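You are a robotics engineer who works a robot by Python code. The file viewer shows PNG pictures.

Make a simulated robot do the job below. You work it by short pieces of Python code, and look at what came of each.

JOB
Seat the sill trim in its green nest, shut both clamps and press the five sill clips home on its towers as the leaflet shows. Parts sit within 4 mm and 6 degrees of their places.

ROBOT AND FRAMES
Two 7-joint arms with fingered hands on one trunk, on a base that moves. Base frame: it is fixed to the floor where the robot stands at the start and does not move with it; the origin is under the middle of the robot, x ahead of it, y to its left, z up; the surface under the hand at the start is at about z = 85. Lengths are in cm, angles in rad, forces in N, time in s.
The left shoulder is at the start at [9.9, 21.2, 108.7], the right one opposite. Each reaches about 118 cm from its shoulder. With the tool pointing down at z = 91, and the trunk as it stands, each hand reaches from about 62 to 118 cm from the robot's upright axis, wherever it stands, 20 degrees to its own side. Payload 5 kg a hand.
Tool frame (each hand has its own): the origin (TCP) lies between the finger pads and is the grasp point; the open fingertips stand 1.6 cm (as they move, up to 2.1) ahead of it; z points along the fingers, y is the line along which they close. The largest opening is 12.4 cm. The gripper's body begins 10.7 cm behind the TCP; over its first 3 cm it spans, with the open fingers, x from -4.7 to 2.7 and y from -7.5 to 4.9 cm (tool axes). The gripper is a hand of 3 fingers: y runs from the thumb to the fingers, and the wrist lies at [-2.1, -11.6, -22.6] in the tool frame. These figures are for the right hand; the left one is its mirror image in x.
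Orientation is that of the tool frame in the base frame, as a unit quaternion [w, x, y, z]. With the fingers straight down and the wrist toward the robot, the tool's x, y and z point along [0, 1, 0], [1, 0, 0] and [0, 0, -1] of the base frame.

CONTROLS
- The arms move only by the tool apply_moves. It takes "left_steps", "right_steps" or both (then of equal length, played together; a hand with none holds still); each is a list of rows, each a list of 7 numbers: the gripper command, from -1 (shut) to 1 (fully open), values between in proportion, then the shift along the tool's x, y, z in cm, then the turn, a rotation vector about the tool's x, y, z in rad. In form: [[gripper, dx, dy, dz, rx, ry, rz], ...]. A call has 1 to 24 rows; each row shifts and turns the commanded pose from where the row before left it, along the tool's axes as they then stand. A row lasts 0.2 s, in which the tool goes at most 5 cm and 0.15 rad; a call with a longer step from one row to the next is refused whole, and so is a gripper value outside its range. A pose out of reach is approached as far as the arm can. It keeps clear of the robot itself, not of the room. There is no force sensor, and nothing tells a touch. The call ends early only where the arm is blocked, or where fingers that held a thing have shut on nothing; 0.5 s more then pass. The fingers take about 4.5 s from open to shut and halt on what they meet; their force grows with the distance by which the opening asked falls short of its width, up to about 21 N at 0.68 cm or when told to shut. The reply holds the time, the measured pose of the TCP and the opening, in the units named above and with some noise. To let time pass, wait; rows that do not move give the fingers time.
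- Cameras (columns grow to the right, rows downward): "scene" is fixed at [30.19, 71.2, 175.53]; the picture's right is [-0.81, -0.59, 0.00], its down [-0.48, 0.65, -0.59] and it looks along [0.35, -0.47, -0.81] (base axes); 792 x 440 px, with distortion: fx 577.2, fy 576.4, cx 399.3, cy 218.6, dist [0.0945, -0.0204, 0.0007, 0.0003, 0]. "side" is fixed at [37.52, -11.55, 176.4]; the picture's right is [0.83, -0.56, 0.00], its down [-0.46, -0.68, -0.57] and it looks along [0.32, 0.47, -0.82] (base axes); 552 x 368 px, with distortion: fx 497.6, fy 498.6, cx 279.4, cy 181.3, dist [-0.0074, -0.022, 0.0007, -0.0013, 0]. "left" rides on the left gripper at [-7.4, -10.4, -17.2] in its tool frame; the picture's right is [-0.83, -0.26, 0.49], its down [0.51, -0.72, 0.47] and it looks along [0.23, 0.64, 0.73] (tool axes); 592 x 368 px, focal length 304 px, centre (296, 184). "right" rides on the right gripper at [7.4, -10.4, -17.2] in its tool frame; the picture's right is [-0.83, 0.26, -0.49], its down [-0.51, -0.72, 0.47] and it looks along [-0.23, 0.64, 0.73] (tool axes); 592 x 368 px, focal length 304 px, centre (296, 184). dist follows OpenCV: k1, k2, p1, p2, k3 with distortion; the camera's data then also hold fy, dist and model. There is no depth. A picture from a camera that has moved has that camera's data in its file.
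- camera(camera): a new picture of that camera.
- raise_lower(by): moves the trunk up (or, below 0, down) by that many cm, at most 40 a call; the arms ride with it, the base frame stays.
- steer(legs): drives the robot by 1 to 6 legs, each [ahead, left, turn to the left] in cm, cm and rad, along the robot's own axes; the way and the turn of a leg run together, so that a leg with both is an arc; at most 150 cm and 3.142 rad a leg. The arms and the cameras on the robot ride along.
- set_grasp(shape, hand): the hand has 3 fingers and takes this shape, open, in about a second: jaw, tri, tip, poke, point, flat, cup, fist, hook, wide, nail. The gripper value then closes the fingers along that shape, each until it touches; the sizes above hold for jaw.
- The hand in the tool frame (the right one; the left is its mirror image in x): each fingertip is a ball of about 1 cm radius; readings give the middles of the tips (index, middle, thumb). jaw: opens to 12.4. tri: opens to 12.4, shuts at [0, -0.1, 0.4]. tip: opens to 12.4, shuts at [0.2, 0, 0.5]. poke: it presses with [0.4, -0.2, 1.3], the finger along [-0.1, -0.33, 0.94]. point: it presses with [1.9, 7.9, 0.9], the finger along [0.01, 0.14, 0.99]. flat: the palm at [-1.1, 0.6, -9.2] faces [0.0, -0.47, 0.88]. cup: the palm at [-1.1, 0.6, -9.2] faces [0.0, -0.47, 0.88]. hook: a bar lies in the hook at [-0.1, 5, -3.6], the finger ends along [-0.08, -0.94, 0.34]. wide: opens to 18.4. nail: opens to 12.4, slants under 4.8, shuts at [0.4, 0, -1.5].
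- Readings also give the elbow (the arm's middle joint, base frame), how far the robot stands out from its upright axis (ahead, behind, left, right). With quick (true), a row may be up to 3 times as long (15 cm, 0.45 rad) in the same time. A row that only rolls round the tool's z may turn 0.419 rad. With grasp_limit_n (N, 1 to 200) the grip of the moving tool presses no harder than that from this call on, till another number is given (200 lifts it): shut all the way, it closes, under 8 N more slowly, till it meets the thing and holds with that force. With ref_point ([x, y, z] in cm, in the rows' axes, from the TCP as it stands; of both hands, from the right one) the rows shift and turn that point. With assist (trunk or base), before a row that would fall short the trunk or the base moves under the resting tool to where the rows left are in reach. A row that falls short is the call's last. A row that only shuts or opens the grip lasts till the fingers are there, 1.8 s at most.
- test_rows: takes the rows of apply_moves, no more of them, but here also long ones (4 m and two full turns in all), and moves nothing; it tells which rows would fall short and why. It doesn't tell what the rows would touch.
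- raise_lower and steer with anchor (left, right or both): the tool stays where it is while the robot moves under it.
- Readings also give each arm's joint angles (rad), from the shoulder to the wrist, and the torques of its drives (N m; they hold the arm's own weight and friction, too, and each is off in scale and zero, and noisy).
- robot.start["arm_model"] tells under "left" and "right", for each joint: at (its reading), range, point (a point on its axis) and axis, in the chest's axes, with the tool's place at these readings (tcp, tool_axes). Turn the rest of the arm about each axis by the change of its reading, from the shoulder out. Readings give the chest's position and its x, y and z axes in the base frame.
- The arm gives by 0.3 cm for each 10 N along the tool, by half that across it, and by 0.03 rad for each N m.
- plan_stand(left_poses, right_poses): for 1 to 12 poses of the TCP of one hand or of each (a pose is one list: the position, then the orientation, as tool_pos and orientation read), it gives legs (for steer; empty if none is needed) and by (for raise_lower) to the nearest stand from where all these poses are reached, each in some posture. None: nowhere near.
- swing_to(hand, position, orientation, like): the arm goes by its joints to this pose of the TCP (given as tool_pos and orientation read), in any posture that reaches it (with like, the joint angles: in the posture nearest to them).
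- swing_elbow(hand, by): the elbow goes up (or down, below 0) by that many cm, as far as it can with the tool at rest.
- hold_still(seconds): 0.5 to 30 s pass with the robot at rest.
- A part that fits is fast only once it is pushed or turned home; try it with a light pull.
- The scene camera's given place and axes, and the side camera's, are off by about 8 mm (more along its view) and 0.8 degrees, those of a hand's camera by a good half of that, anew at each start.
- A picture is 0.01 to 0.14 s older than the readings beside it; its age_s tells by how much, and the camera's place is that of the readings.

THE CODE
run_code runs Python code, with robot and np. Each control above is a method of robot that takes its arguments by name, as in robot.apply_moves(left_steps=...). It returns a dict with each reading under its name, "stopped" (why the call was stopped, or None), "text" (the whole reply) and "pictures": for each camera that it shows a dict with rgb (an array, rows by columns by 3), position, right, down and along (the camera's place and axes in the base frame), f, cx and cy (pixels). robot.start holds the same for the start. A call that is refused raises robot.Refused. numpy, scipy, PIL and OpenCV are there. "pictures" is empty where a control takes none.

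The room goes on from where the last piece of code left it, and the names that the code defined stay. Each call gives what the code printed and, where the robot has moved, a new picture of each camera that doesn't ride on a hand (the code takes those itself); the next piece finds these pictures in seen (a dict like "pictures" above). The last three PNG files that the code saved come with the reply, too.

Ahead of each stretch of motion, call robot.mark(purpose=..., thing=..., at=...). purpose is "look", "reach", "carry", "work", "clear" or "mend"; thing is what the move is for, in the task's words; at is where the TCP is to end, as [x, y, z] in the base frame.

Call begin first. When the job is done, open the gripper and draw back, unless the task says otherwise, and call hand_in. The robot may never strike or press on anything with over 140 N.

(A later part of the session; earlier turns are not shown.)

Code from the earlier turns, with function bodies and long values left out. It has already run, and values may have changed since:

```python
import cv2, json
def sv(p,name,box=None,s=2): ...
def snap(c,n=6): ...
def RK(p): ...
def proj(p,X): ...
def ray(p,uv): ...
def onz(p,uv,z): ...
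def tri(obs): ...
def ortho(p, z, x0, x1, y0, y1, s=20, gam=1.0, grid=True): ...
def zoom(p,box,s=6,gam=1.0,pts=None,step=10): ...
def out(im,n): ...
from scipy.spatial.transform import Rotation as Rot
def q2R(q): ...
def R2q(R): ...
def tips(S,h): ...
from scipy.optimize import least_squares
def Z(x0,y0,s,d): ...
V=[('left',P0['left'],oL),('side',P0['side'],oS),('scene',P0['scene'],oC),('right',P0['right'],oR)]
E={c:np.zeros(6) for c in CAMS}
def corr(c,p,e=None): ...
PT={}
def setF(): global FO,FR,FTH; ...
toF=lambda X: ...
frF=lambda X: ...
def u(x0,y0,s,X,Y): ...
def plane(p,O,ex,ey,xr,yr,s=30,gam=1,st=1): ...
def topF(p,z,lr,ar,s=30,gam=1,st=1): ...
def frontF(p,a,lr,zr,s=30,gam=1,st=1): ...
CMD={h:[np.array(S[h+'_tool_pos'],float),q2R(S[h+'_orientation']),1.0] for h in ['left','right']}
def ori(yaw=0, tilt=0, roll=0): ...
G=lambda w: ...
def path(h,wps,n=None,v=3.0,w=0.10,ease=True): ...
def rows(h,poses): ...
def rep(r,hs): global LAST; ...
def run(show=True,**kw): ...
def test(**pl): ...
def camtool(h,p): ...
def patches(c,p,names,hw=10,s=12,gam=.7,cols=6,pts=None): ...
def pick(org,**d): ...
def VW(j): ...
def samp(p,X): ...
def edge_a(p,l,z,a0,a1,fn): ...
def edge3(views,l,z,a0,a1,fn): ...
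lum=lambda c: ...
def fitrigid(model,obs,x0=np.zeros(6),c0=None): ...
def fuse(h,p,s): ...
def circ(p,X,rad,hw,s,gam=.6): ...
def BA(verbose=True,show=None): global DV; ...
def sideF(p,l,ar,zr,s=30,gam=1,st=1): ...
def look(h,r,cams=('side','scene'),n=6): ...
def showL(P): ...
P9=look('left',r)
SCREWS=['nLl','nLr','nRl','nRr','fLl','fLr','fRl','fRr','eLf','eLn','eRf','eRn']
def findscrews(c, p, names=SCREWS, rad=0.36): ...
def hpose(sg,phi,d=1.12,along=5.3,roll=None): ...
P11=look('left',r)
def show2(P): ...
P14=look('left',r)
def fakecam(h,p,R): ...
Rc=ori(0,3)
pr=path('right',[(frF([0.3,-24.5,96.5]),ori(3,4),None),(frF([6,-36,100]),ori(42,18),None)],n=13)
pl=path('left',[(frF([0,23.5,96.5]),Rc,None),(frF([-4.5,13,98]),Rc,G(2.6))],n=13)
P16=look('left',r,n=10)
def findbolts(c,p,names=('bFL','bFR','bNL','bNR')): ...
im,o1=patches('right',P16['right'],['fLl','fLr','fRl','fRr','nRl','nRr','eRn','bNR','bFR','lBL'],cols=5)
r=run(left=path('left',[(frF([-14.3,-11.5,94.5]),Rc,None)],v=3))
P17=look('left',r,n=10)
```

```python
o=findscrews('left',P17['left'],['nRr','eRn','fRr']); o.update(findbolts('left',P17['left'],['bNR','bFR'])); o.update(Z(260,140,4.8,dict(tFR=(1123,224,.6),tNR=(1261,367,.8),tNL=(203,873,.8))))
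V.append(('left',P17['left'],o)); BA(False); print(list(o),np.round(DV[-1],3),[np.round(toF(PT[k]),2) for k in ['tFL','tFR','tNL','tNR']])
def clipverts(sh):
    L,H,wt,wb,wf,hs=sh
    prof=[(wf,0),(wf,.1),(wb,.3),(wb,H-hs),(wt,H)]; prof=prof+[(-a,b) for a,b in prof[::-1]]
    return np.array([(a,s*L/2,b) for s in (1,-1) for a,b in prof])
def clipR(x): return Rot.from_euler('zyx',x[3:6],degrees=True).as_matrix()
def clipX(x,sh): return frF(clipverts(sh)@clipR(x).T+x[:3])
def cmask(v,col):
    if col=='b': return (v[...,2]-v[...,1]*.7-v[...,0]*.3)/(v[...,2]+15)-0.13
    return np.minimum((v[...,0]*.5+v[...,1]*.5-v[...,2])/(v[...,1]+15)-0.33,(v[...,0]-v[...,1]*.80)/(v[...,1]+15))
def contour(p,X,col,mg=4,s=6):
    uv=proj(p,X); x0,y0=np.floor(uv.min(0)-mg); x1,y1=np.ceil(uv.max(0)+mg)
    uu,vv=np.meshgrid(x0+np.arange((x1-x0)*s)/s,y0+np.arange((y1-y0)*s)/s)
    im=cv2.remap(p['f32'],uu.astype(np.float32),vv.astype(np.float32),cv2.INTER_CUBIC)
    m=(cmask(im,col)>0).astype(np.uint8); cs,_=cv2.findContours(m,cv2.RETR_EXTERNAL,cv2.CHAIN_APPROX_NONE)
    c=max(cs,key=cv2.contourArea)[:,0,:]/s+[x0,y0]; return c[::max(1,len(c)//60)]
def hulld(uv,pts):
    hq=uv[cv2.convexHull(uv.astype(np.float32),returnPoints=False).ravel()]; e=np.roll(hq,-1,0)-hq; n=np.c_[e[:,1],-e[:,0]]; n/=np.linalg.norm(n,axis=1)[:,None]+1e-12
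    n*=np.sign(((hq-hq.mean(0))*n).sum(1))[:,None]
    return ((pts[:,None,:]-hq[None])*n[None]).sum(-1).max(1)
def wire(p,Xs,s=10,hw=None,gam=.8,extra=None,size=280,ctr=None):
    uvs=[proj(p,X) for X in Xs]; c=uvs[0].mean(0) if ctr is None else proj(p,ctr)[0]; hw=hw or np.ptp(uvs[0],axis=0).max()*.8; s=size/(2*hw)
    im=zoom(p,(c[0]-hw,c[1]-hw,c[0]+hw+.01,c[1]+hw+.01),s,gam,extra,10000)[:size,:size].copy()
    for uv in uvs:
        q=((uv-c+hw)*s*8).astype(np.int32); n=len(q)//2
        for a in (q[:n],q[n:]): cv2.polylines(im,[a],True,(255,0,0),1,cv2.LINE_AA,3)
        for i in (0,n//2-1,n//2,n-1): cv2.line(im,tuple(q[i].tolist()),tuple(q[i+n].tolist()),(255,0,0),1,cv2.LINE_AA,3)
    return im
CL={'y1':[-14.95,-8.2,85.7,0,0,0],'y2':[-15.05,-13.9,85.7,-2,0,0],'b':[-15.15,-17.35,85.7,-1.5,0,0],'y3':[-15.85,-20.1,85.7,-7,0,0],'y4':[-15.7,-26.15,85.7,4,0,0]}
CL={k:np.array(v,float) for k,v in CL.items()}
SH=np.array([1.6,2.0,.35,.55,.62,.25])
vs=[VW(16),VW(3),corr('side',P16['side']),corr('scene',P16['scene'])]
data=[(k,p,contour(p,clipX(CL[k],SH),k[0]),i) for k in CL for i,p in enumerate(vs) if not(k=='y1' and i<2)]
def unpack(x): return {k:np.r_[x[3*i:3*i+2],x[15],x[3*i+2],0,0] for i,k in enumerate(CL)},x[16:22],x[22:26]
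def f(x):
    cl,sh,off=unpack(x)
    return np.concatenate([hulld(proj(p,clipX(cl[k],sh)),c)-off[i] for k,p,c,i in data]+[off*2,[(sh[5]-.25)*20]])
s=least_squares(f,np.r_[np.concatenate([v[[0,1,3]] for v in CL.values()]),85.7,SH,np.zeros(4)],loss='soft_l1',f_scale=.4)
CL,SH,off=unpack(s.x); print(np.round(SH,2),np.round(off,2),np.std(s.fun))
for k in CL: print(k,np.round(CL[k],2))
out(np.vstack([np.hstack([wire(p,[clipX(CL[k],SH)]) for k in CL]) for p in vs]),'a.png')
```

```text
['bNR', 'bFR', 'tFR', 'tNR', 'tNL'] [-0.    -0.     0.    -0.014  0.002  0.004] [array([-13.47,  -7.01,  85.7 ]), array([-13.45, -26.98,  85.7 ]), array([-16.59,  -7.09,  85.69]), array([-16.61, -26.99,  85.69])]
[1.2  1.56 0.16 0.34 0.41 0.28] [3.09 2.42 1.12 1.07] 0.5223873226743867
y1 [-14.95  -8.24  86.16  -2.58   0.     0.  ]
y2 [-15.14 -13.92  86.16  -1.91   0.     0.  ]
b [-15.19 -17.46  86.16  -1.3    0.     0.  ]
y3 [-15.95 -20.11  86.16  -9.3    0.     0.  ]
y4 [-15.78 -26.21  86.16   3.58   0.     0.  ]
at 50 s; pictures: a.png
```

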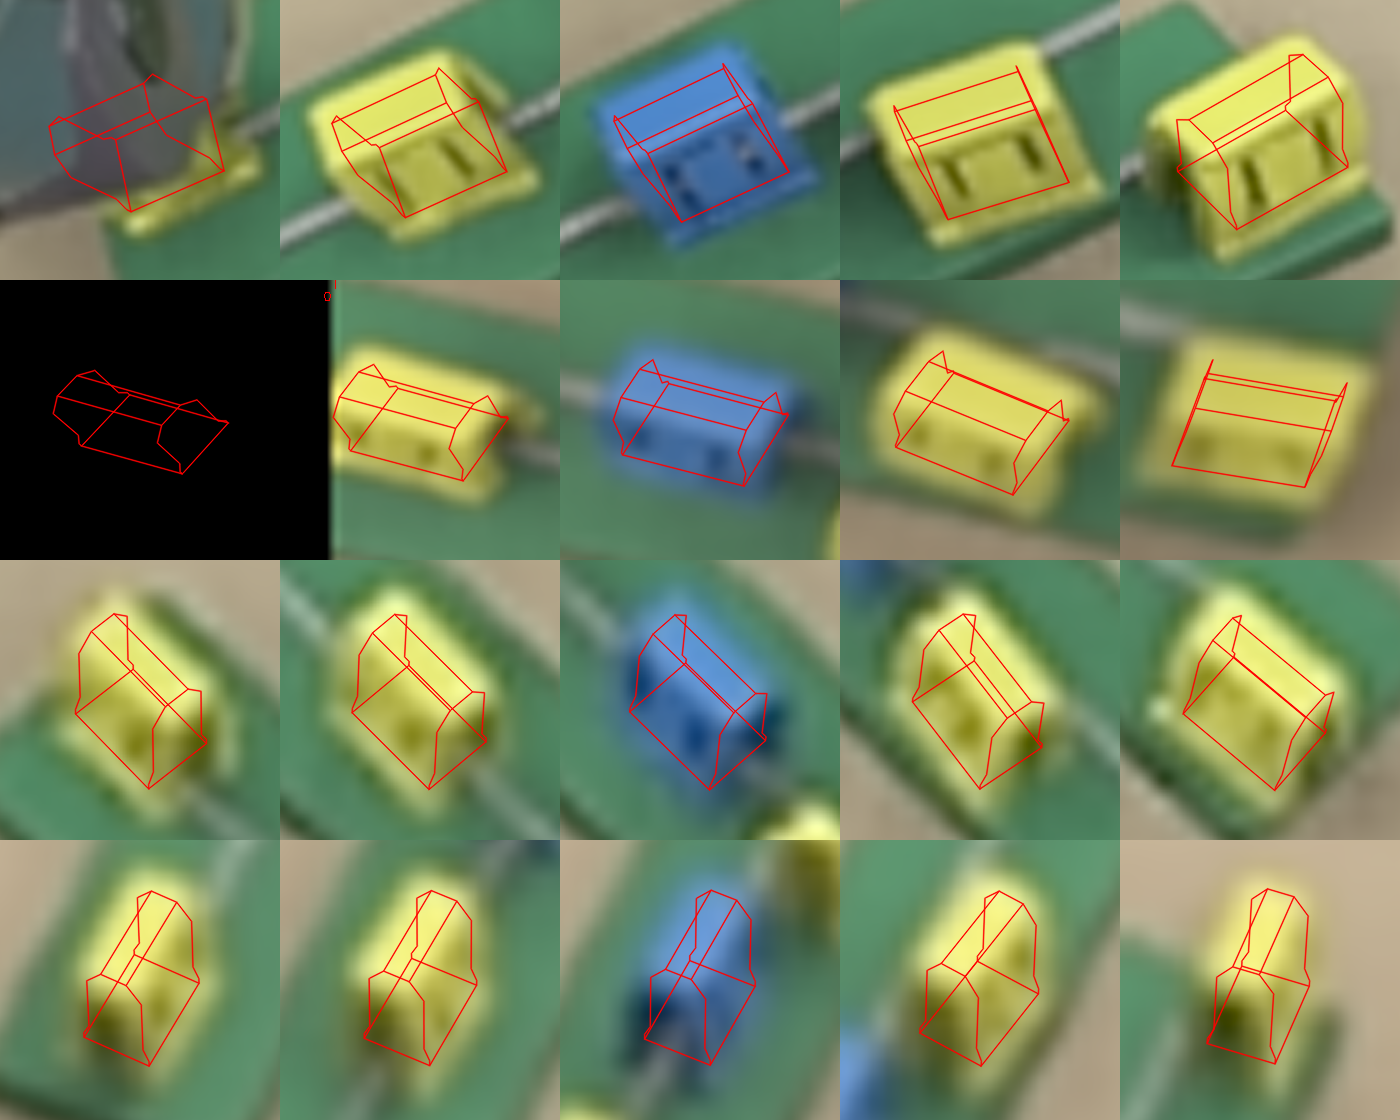

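```python
def f(x):
    cl,sh,off=unpack(x)
    return np.concatenate([hulld(proj(p,clipX(cl[k],sh)),c)-off[i] for k,p,c,i in data]+[(off-[.5,.6,.2,.2])*[100,10,10,10],[(sh[5]-.25)*20]])
s=least_squares(f,np.r_[np.concatenate([v[[0,1,3]] for v in CL.values()]),85.7,[1.6,2.0,.35,.55,.62,.25],np.zeros(4)+.4],loss='soft_l1',f_scale=.4)
CL,SH,off=unpack(s.x); print(np.round(SH,2),np.round(off,2),np.std(s.fun))
for k in CL: print(k,np.round(CL[k],2))
out(np.vstack([np.hstack([wire(p,[clipX(CL[k],SH)]) for k in CL]) for p in vs]),'a.png')
```

```text
[1.52 1.89 0.12 0.5  0.54 0.27] [0.5  0.64 0.12 0.06] 0.5338534928569708
y1 [-14.96  -8.24  85.97  -1.55   0.     0.  ]
y2 [-15.16 -13.92  85.97  -2.12   0.     0.  ]
b [-15.2  -17.46  85.97  -2.34   0.     0.  ]
y3 [-15.96 -20.11  85.97 -10.27   0.     0.  ]
y4 [-15.79 -26.19  85.97   3.49   0.     0.  ]
at 50 s; pictures: a.png
```

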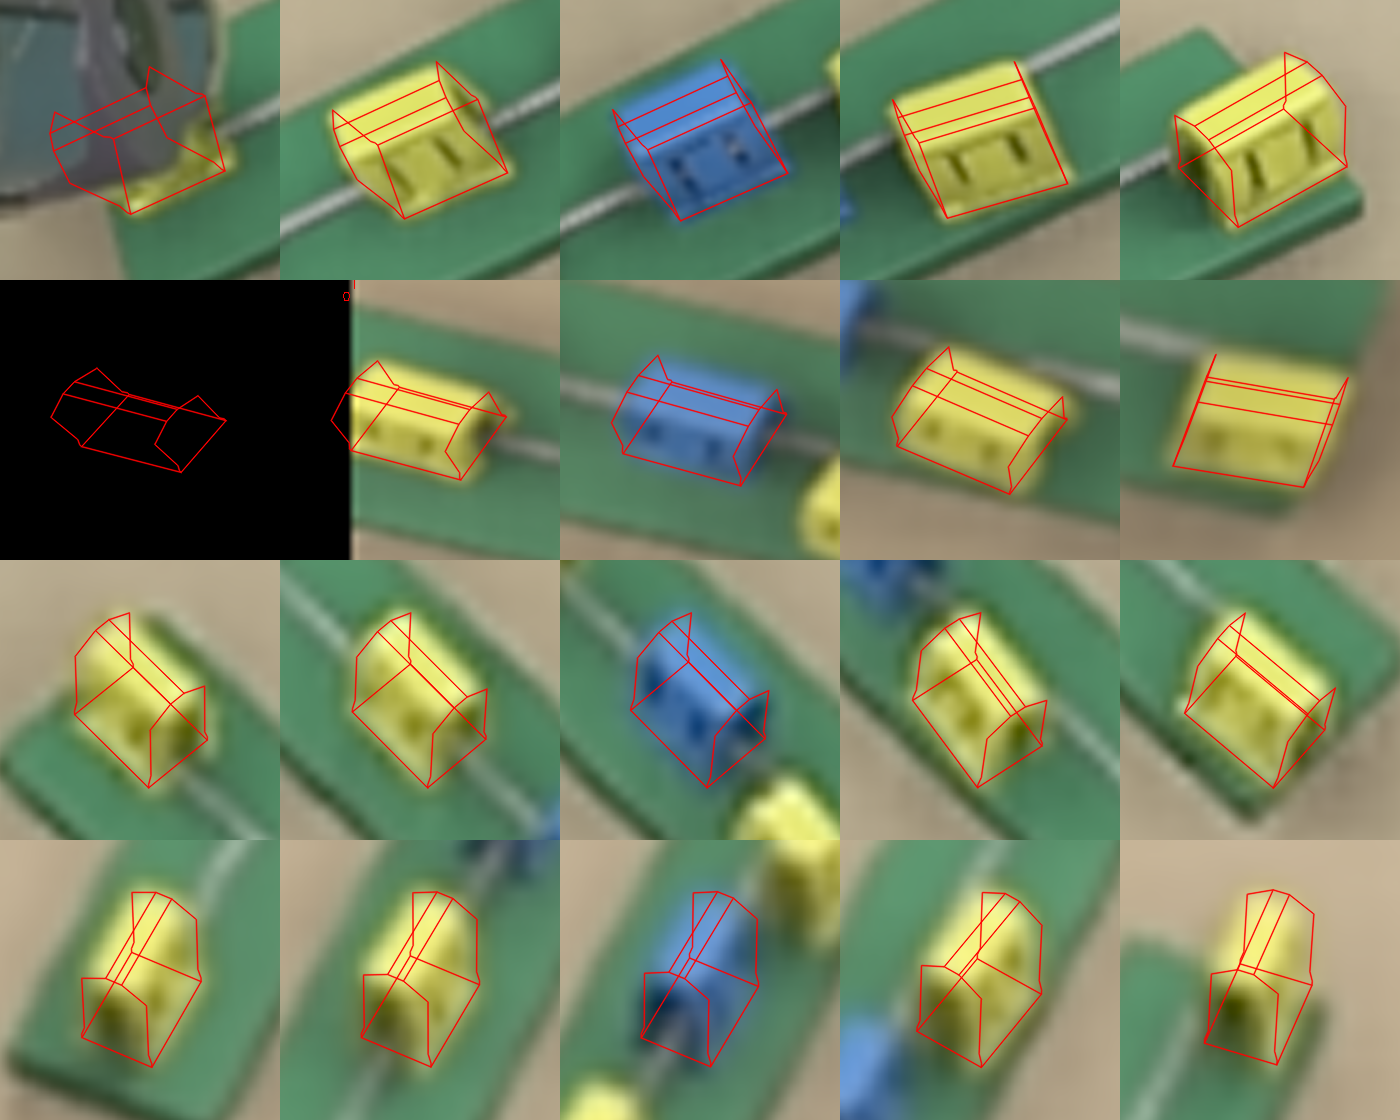

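```python
SH=np.array([1.55,1.95,.33,.52,.58,.3])
for k in CL: CL[k][2]=85.75; CL[k][0]+=0.01
OFF=toF(P17['left']['tp'])-toF(CMD['left'][0]); print(OFF)
PC=np.array([-0.12,-0.03,0.42])   # middle of the pinch in the tool frame
def pickpose(k):
    R=ori(CL[k][3],3); return frF([CL[k][0],CL[k][1],87.0])-R@PC,R
def closeup(P,Xs,name='c.png',ctr=None,extra=None,cams=('left','side','scene','right'),cm=2.6,size=700):
    ims=[]
    for c in cams:
        if c not in P: continue
        q=P[c] if P[c].get('done') else corr(c,P[c]); C=Xs[0].mean(0) if ctr is None else ctr
        hw=cm*q['f']/((C-q['position'])@q['along'])
        ims.append(wire(q,Xs,hw=hw,gam=.55,extra=P['left']['tips'] if extra is None else extra,size=size,ctr=C))
    while len(ims)%2: ims.append(0*ims[0])
    out(np.vstack([np.hstack(ims[i:i+2]) for i in range(0,len(ims),2)]),name)
p,R=pickpose('b'); pc=p-FR@OFF
r=run(left=path('left',[(pc+[0,0,2.8],R,G(2.0)),(pc,R,None)],v=1.3))
P18=look('left',r); print('want',np.round(toF(p),2)); closeup(P18,[clipX(CL['b'],SH)])
```

```text
[-0.41547115  0.01070598 -0.02721489]
t 53.1 stopped None
left F [-15.02 -17.36  87.4 ] err(F) [-0.26 -0.   -0.05] rot [0.002 0.003 0.001] gap 1.73 tips [[-0.2, 1.96, 0.59], [1.25, -0.36, -5.68], [0.07, -2.18, 0.32]]
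  q [1.559, 0.944, -0.813, 2.367, 0.756, -1.773, 1.183] tq [37.5, 13.58, 17.97, 4.83, -1.62, 0.8, -0.03]
tcp [-15.01 -17.34  87.46] cmd [-14.76 -17.35  87.45] tips [[-13.03, -17.62, 86.97], [-15.6, -16.08, 93.12], [-17.16, -17.18, 87.03]]
want [-15.17 -17.34  87.42]
at 53 s; pictures: scene, side, c.png
```

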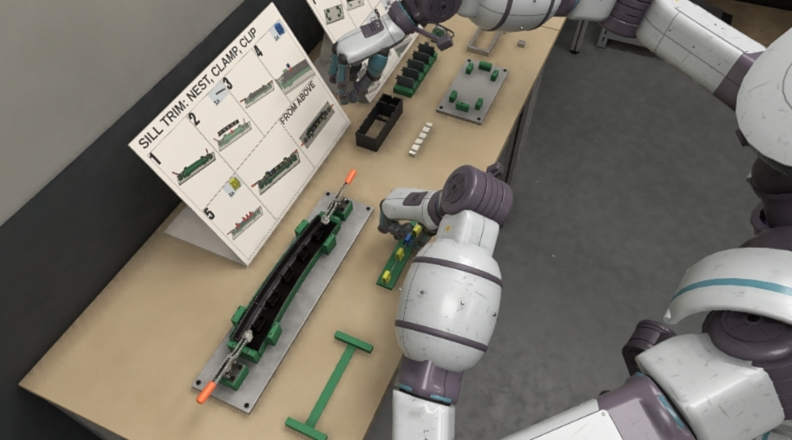

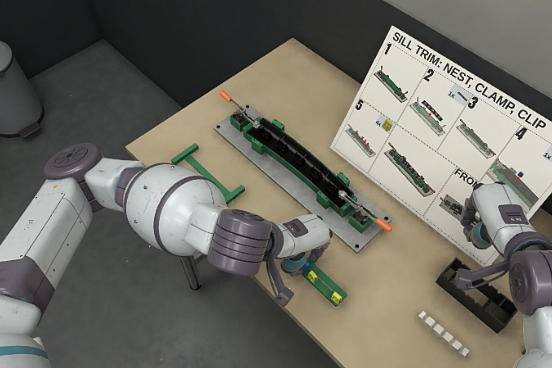

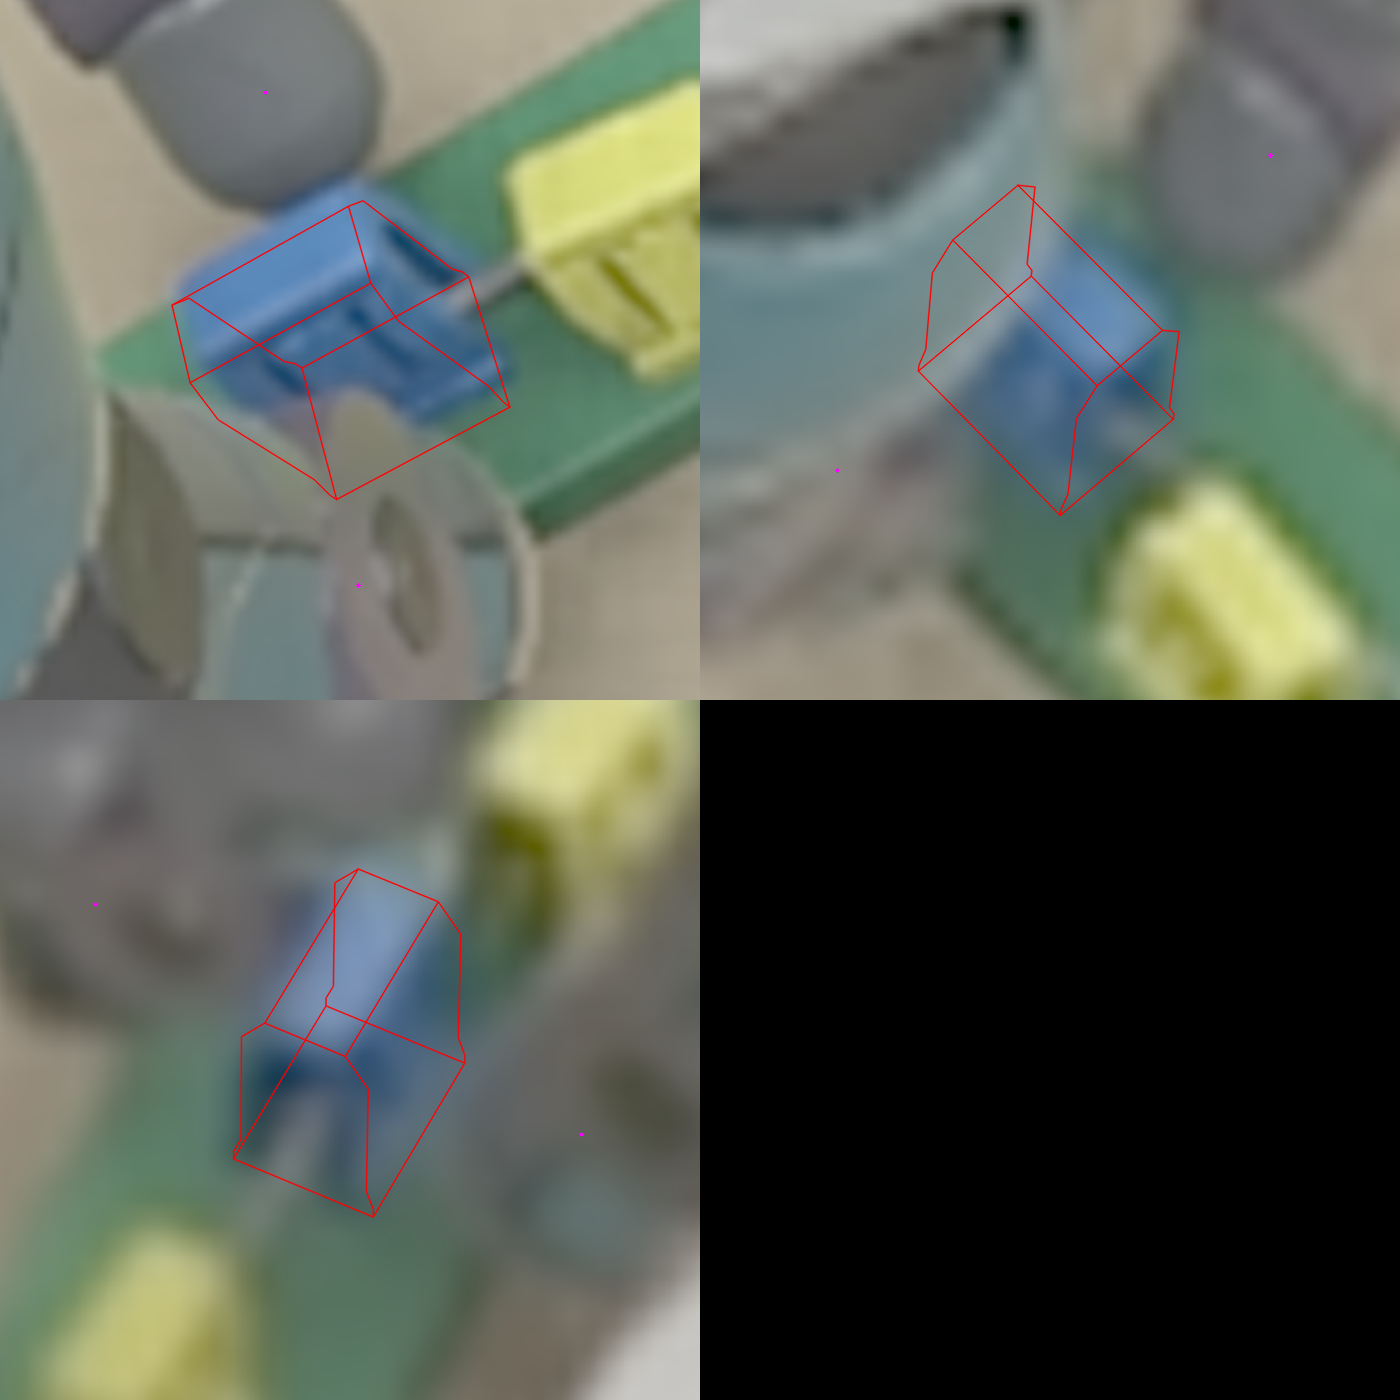

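```python
def refine(P,clips=(),screws=(),bolts=(),extra=None,pr=True):
    p=P['left']; o=findscrews('left',p,screws) if screws else {}; o.update(findbolts('left',p,bolts)); 
    if extra: o.update(extra)
    q0=corr('left',p); cs=[(clipX(CL[k],SH),contour(q0,clipX(CL[k],SH),k[0])) for k in clips]
    def f(dv):
        q=corr('left',p,E['left']+dv); r=[dv[:3]/0.0015,dv[3:]/0.06]
        for k in o: r.append((proj(q,PT[k])[0]-o[k][:2])/o[k][2])
        for X,c in cs: r.append((hulld(proj(q,X),c)-.3)/2.5)
        return np.concatenate(r)
    s=least_squares(f,np.zeros(6),loss='soft_l1',f_scale=2,x_scale=[.001]*3+[.05]*3)
    q=corr('left',p,s.x); D=RK(q)[0].T@RK(p)[0]
    T=lambda X:(X-p['position'])@D.T+q['position']
    q['tp']=T(p['tp']); q['tR']=D@p['tR']; q['tips']=T(p['tips']); P['left']=q
    if pr: print('refined tcp',np.round(toF(q['tp']),2),'off',np.round(toF(q['tp'])-toF(CMD['left'][0]),2),list(o),'tips',np.round(toF(q['tips'])[[0,2]],2).tolist())
refine(P18,['y3','y4'],bolts=['bNR','bFR'])
r=run(left=[(pc,R,G(1.4)),(pc,R,-1),(pc,R,-1)],grasp_limit_n=12)
P19=look('left',r); refine(P19,['y3','y4'],bolts=['bNR','bFR']); closeup(P19,[clipX(CL['b'],SH)])
```

```text
refined tcp [-15.18 -17.29  87.45] off [-0.43  0.06  0.  ] ['bNR', 'bFR'] tips [[-13.21, -17.57, 86.96], [-17.34, -17.13, 87.02]]
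t 54.8 stopped None
left F [-14.99 -17.36  87.38] err(F) [-0.23 -0.01 -0.07] rot [0.002 0.003 0.001] gap 0.78 tips [[-0.34, 1.34, 0.52], [1.29, -0.44, -6.58], [0.08, -1.4, 0.32]]
  q [1.559, 0.944, -0.813, 2.367, 0.754, -1.773, 1.183] tq [37.17, 12.93, 17.89, 4.36, -1.45, 0.53, 0.0]
tcp [-14.98 -17.34  87.44] cmd [-14.76 -17.35  87.45] tips [[-13.63, -17.74, 86.99], [-15.7, -16.04, 93.99], [-16.36, -17.21, 87.05]]
refined tcp [-15.13 -17.29  87.44] off [-0.37  0.07 -0.01] ['bNR', 'bFR'] tips [[-13.78, -17.68, 86.98], [-16.51, -17.15, 87.05]]
at 55 s; pictures: scene, side, c.png
```

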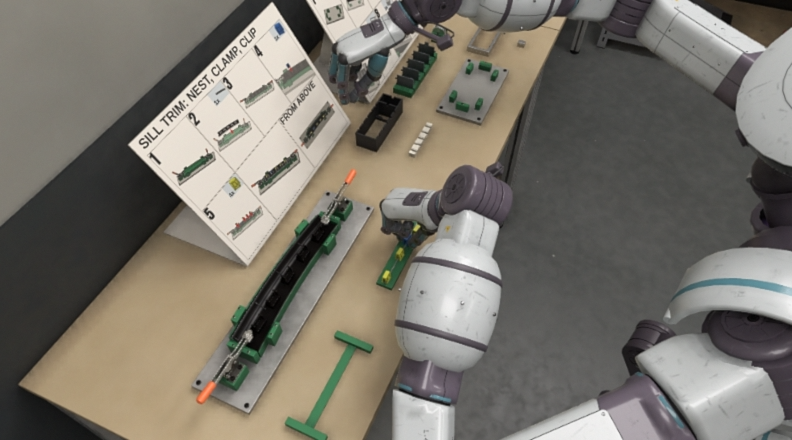

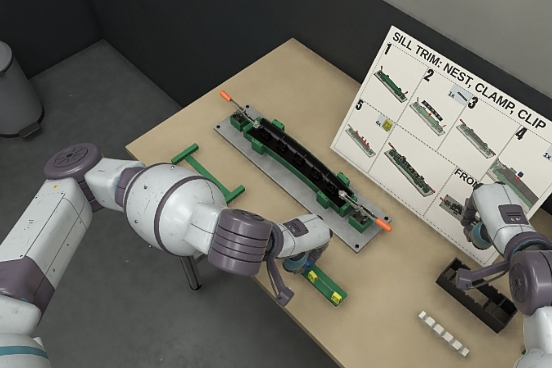

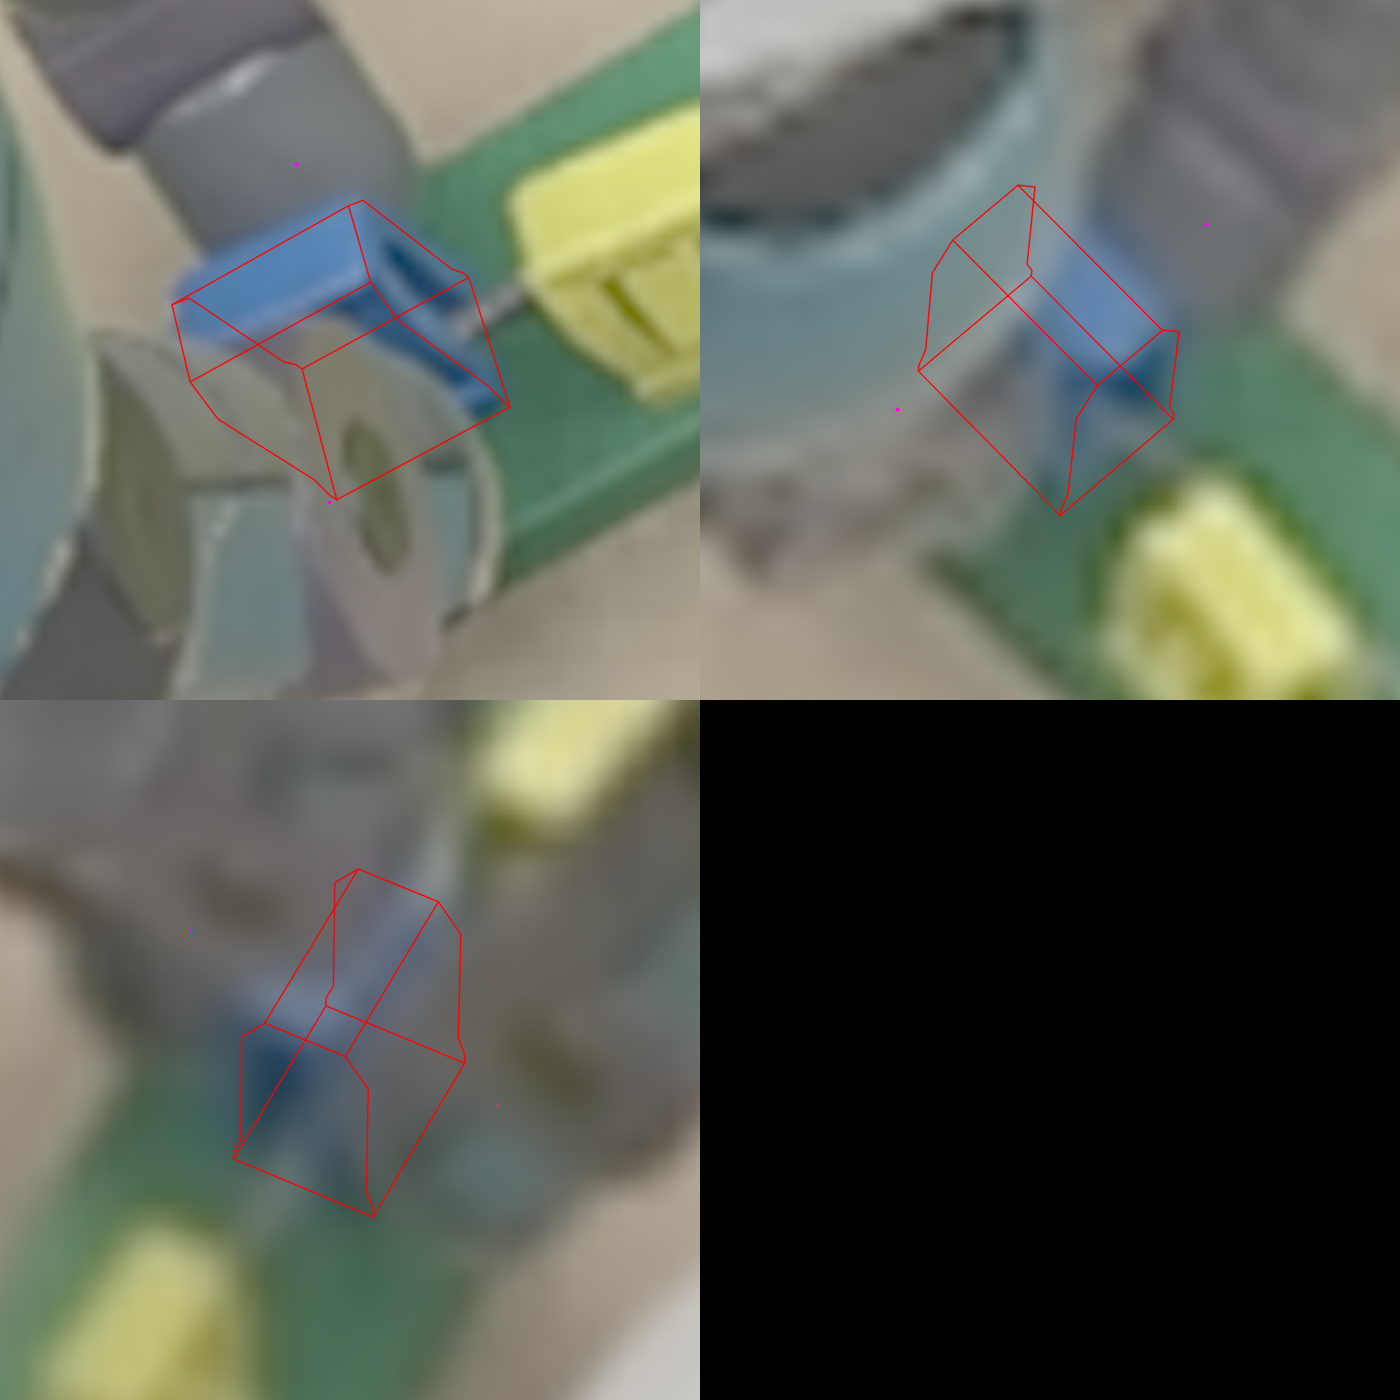

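```python
TW={1:np.array([.18,10.06]),2:np.array([.51,5.06]),3:np.array([.62,0.]),4:np.array([.52,-5.06]),5:np.array([.22,-10.07])}
ZP,ZT=89.45,90.65
def towerX(i):
    a,l=TW[i]
    def box(da,l0,l1,z0,z1): return frF([(a+s*da,l+ll,z) for ll in (l0,l1) for s,z in ((1,z0),(1,z1),(-1,z1),(-1,z0))])
    return [box(.12,.95,-.95,ZP,ZT),box(.42,1.25,.95,ZP,ZT),box(.42,-.95,-1.25,ZP,ZT),box(.88,1.25,-1.25,ZP,ZP)]
def inhand(P,x): q=P['left']; return q['tR'].T@(frF(x[:3])-q['tp']),q['tR'].T@FR@clipR(x)
def held(P,IH):
    q=P['left']; return np.r_[toF(q['tp']+q['tR']@IH[0]),Rot.from_matrix(FR.T@q['tR']@IH[1]).as_euler('zyx',degrees=True)]
def placepose(i,zb,IH,R=None):
    R=FR@IH[1].T if R is None else R
    return frF([TW[i][0],TW[i][1],zb])-R@IH[0],R
IH=inhand(P19,CL['b']); print(np.round(IH[0],2))
OFF=np.array([-.2,0,0])
p,Rp=placepose(2,91.4,IH); pc2=p-FR@OFF
robot.mark(purpose='carry',thing='blue sill clip',at=placepose(2,89.5,IH)[0].round(1).tolist())
r=run(left=path('left',[(pc+[0,0,3],R,None),(frF([-11,-11,94.5]),Rp,None),(pc2+FR@[-1,-1.4,1.3],Rp,None),(pc2,Rp,None)],v=2.2))
P20=look('left',r,('side','scene','right'),8); refine(P20,screws=SCREWS)
def rview(P): q=dict(VW(15)); q['rgb']=P['right']['rgb']; q['f32']=P['right']['f32']; q['done']=True; P['right']=q
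rview(P20); x=held(P20,IH); print(np.round(x,2)); closeup(P20,[clipX(x,SH)]+towerX(2),ctr=frF([*TW[2],91.3]))
out(zoom(corr('left',P20['left']),(0,0,592,368),2.5,0.6,[PT[k] for k in SCREWS],20),'a.png')
```

```text
[-0.18 -0.13  1.68]
t 59.0 stopped None
left F [ 0.59  5.33 93.17] err(F) [-0.17  0.1   0.08] rot [ 0.003 -0.003  0.002] gap 0.76 tips [[-0.31, 1.2, 0.59], [1.3, -0.27, -7.1], [0.08, -1.4, 0.32]]
  q [1.543, 1.218, -0.63, 1.932, 1.002, -1.415, 0.719] tq [37.87, 22.8, 23.08, 5.31, -1.04, 1.23, -0.12]
tcp [ 0.55  5.3  93.2 ] cmd [ 0.76  5.24 93.09] tips [[1.77, 4.99, 92.67], [-0.06, 6.59, 100.28], [-0.84, 5.38, 92.82]]
refined tcp [ 0.6   5.3  93.13] off [-0.16  0.06  0.04] ['nLl', 'nLr', 'nRl', 'nRr', 'fRl', 'fRr', 'eLn'] tips [[1.83, 4.99, 92.59], [-0.78, 5.39, 92.74]]
[ 0.55  5.12 91.44 -0.18  0.13 -0.1 ]
at 59 s; pictures: scene, side, c.png, a.png
```

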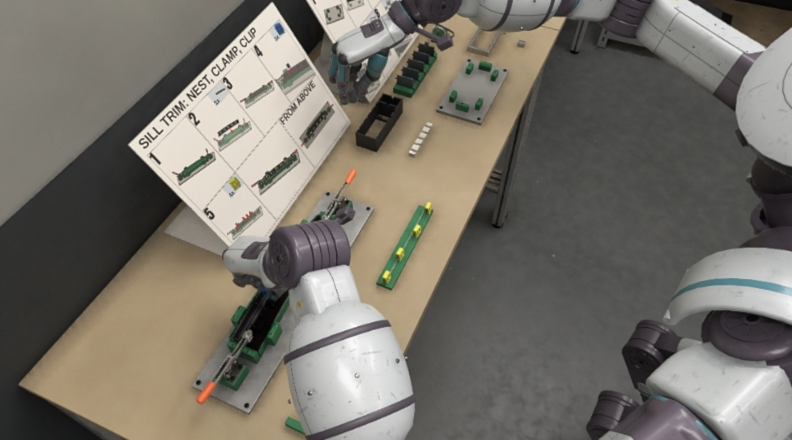

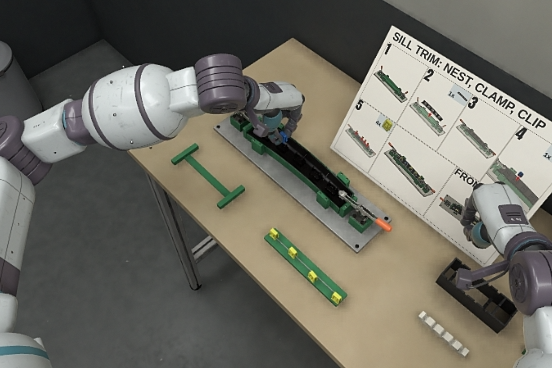

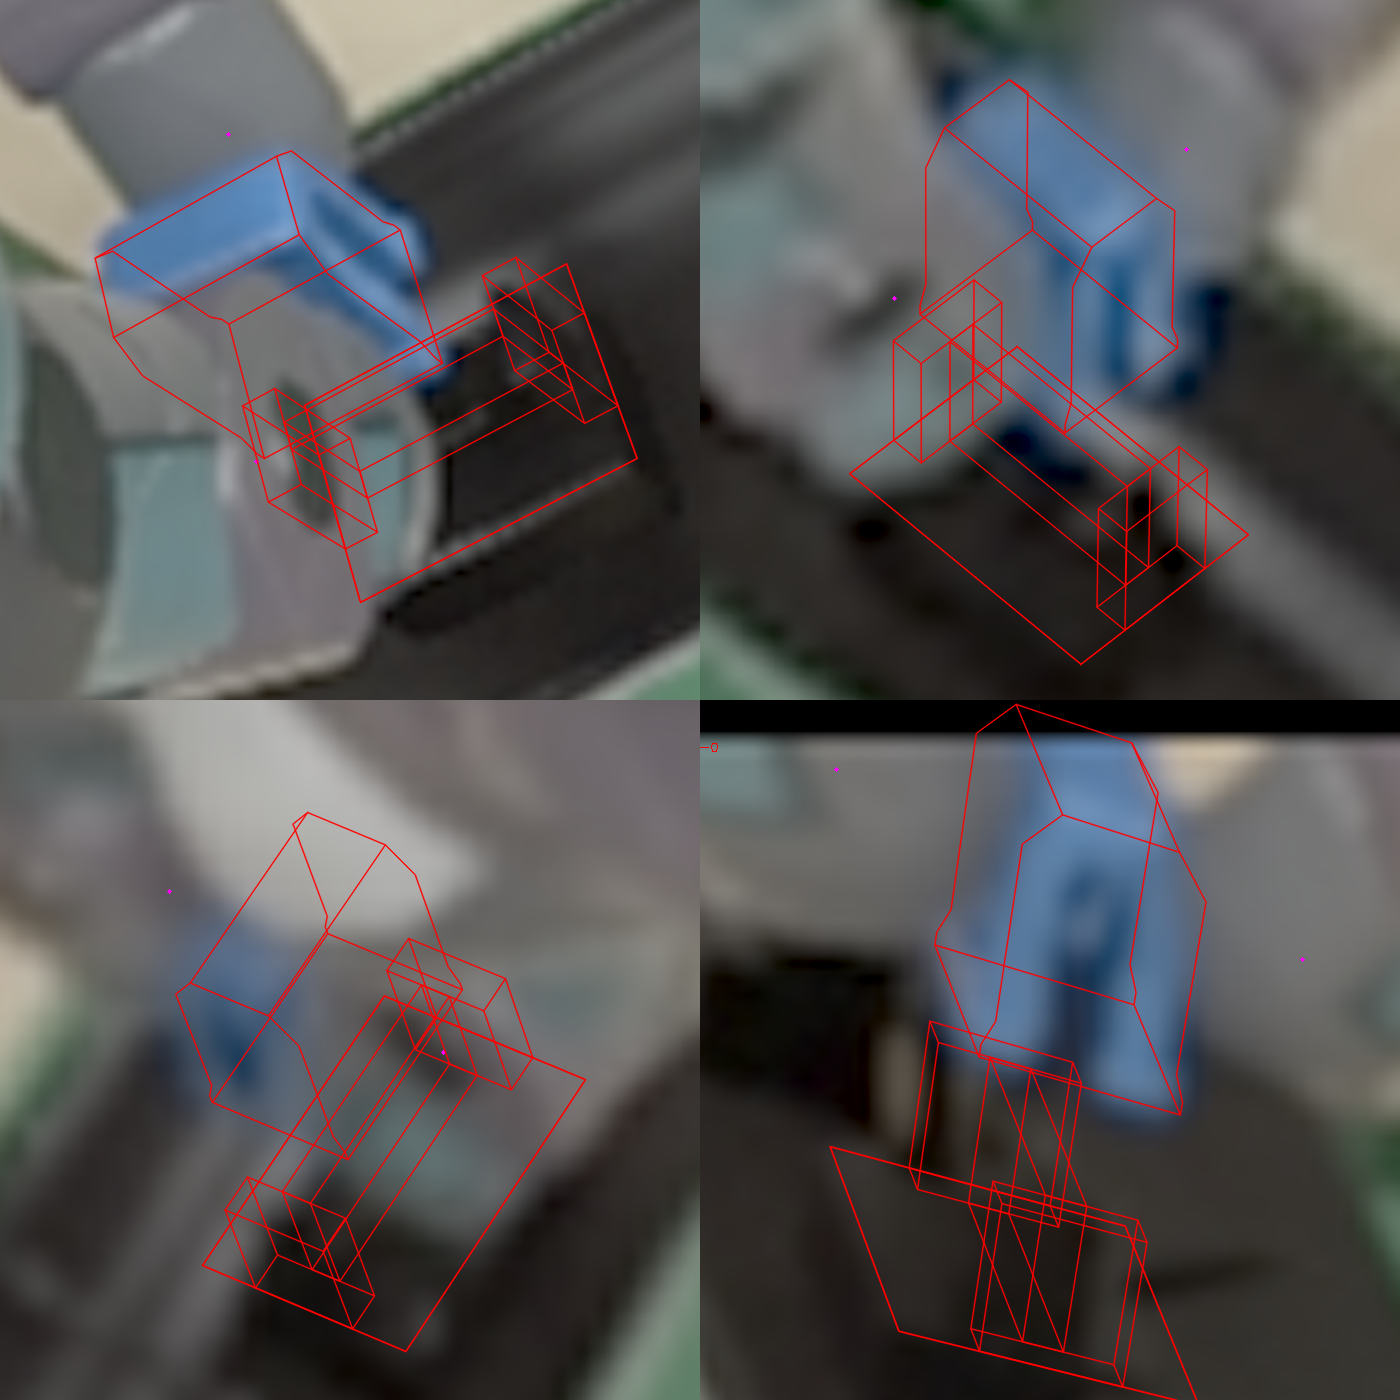

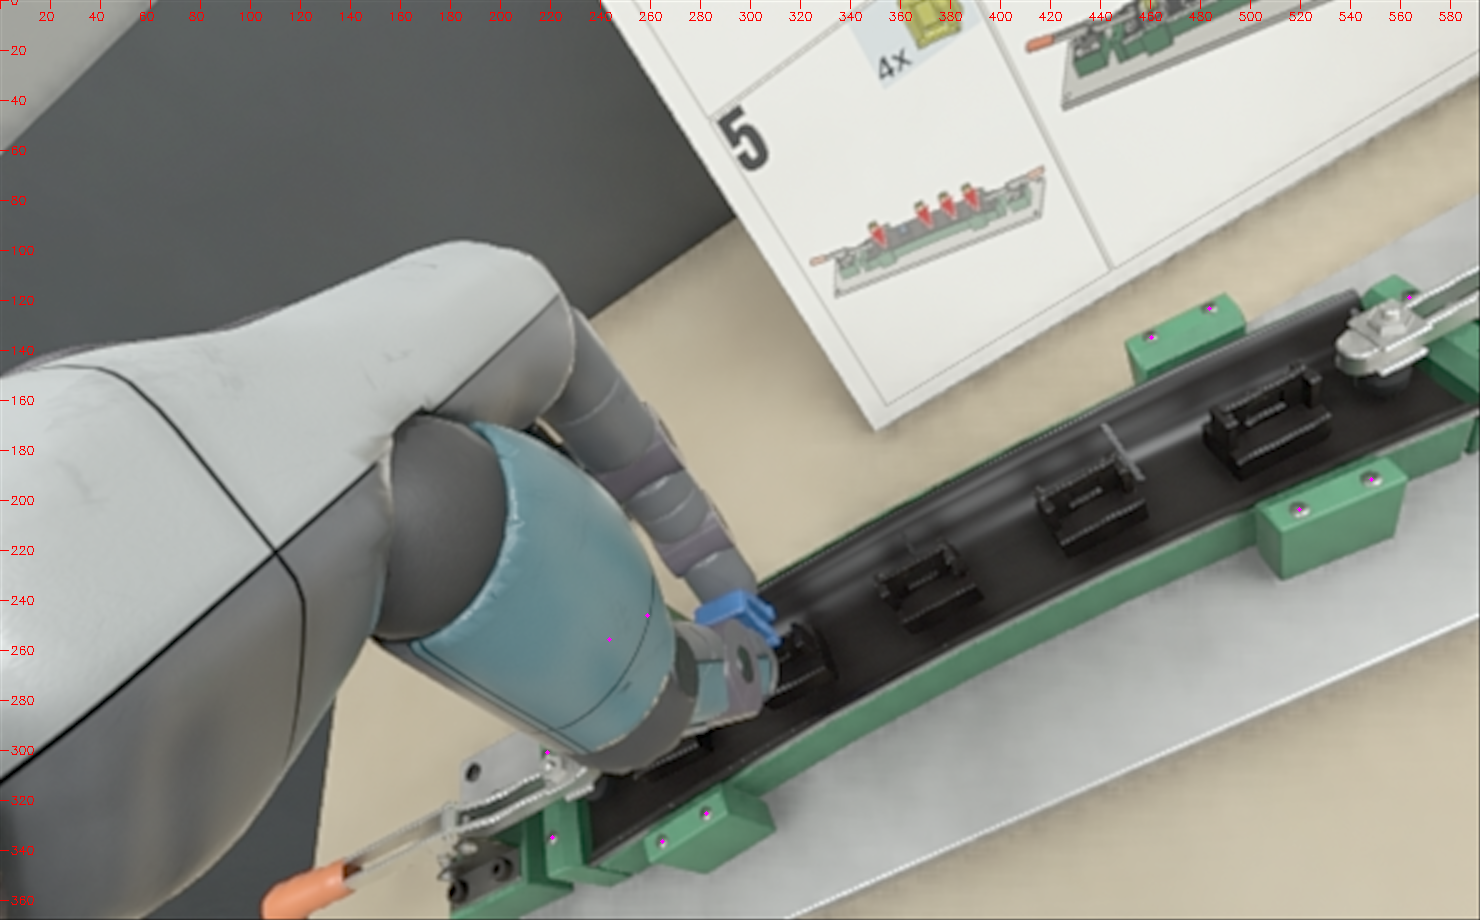

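```python
out(np.vstack([topF(P20['left'],z,(6.5,-12),(2,-1.3),78,.4,.5) for z in (90.65,89.45)]+[topF(VW(14),z,(11.75,-6.75),(2,-1.3),78,.4,.5) for z in (90.65,)]+[np.hstack([topF(VW(12),90.65,(12,2.75),(2,-1.3),78,.4,.5),topF(VW(13),90.65,(-2.75,-12.01),(2,-1.3),78,.4,.5)])]),'a.png')
def endview(P,x,cams=('left','right','side'),zr=(94,89),s=140):
    return np.hstack([sideF(P[c] if P[c].get('done') else corr(c,P[c]),x[1]-.8,(x[0]-1.6,x[0]+1.6),zr,s,.6,.5) for c in cams])
out(endview(P20,x),'b.png')
out(np.hstack([zoom(p_['left'],(270,225,320,275),9.5,.7) for p_ in (P18,P19,P20)]),'c.png')
```

```text
at 59 s; pictures: a.png, b.png, c.png
```

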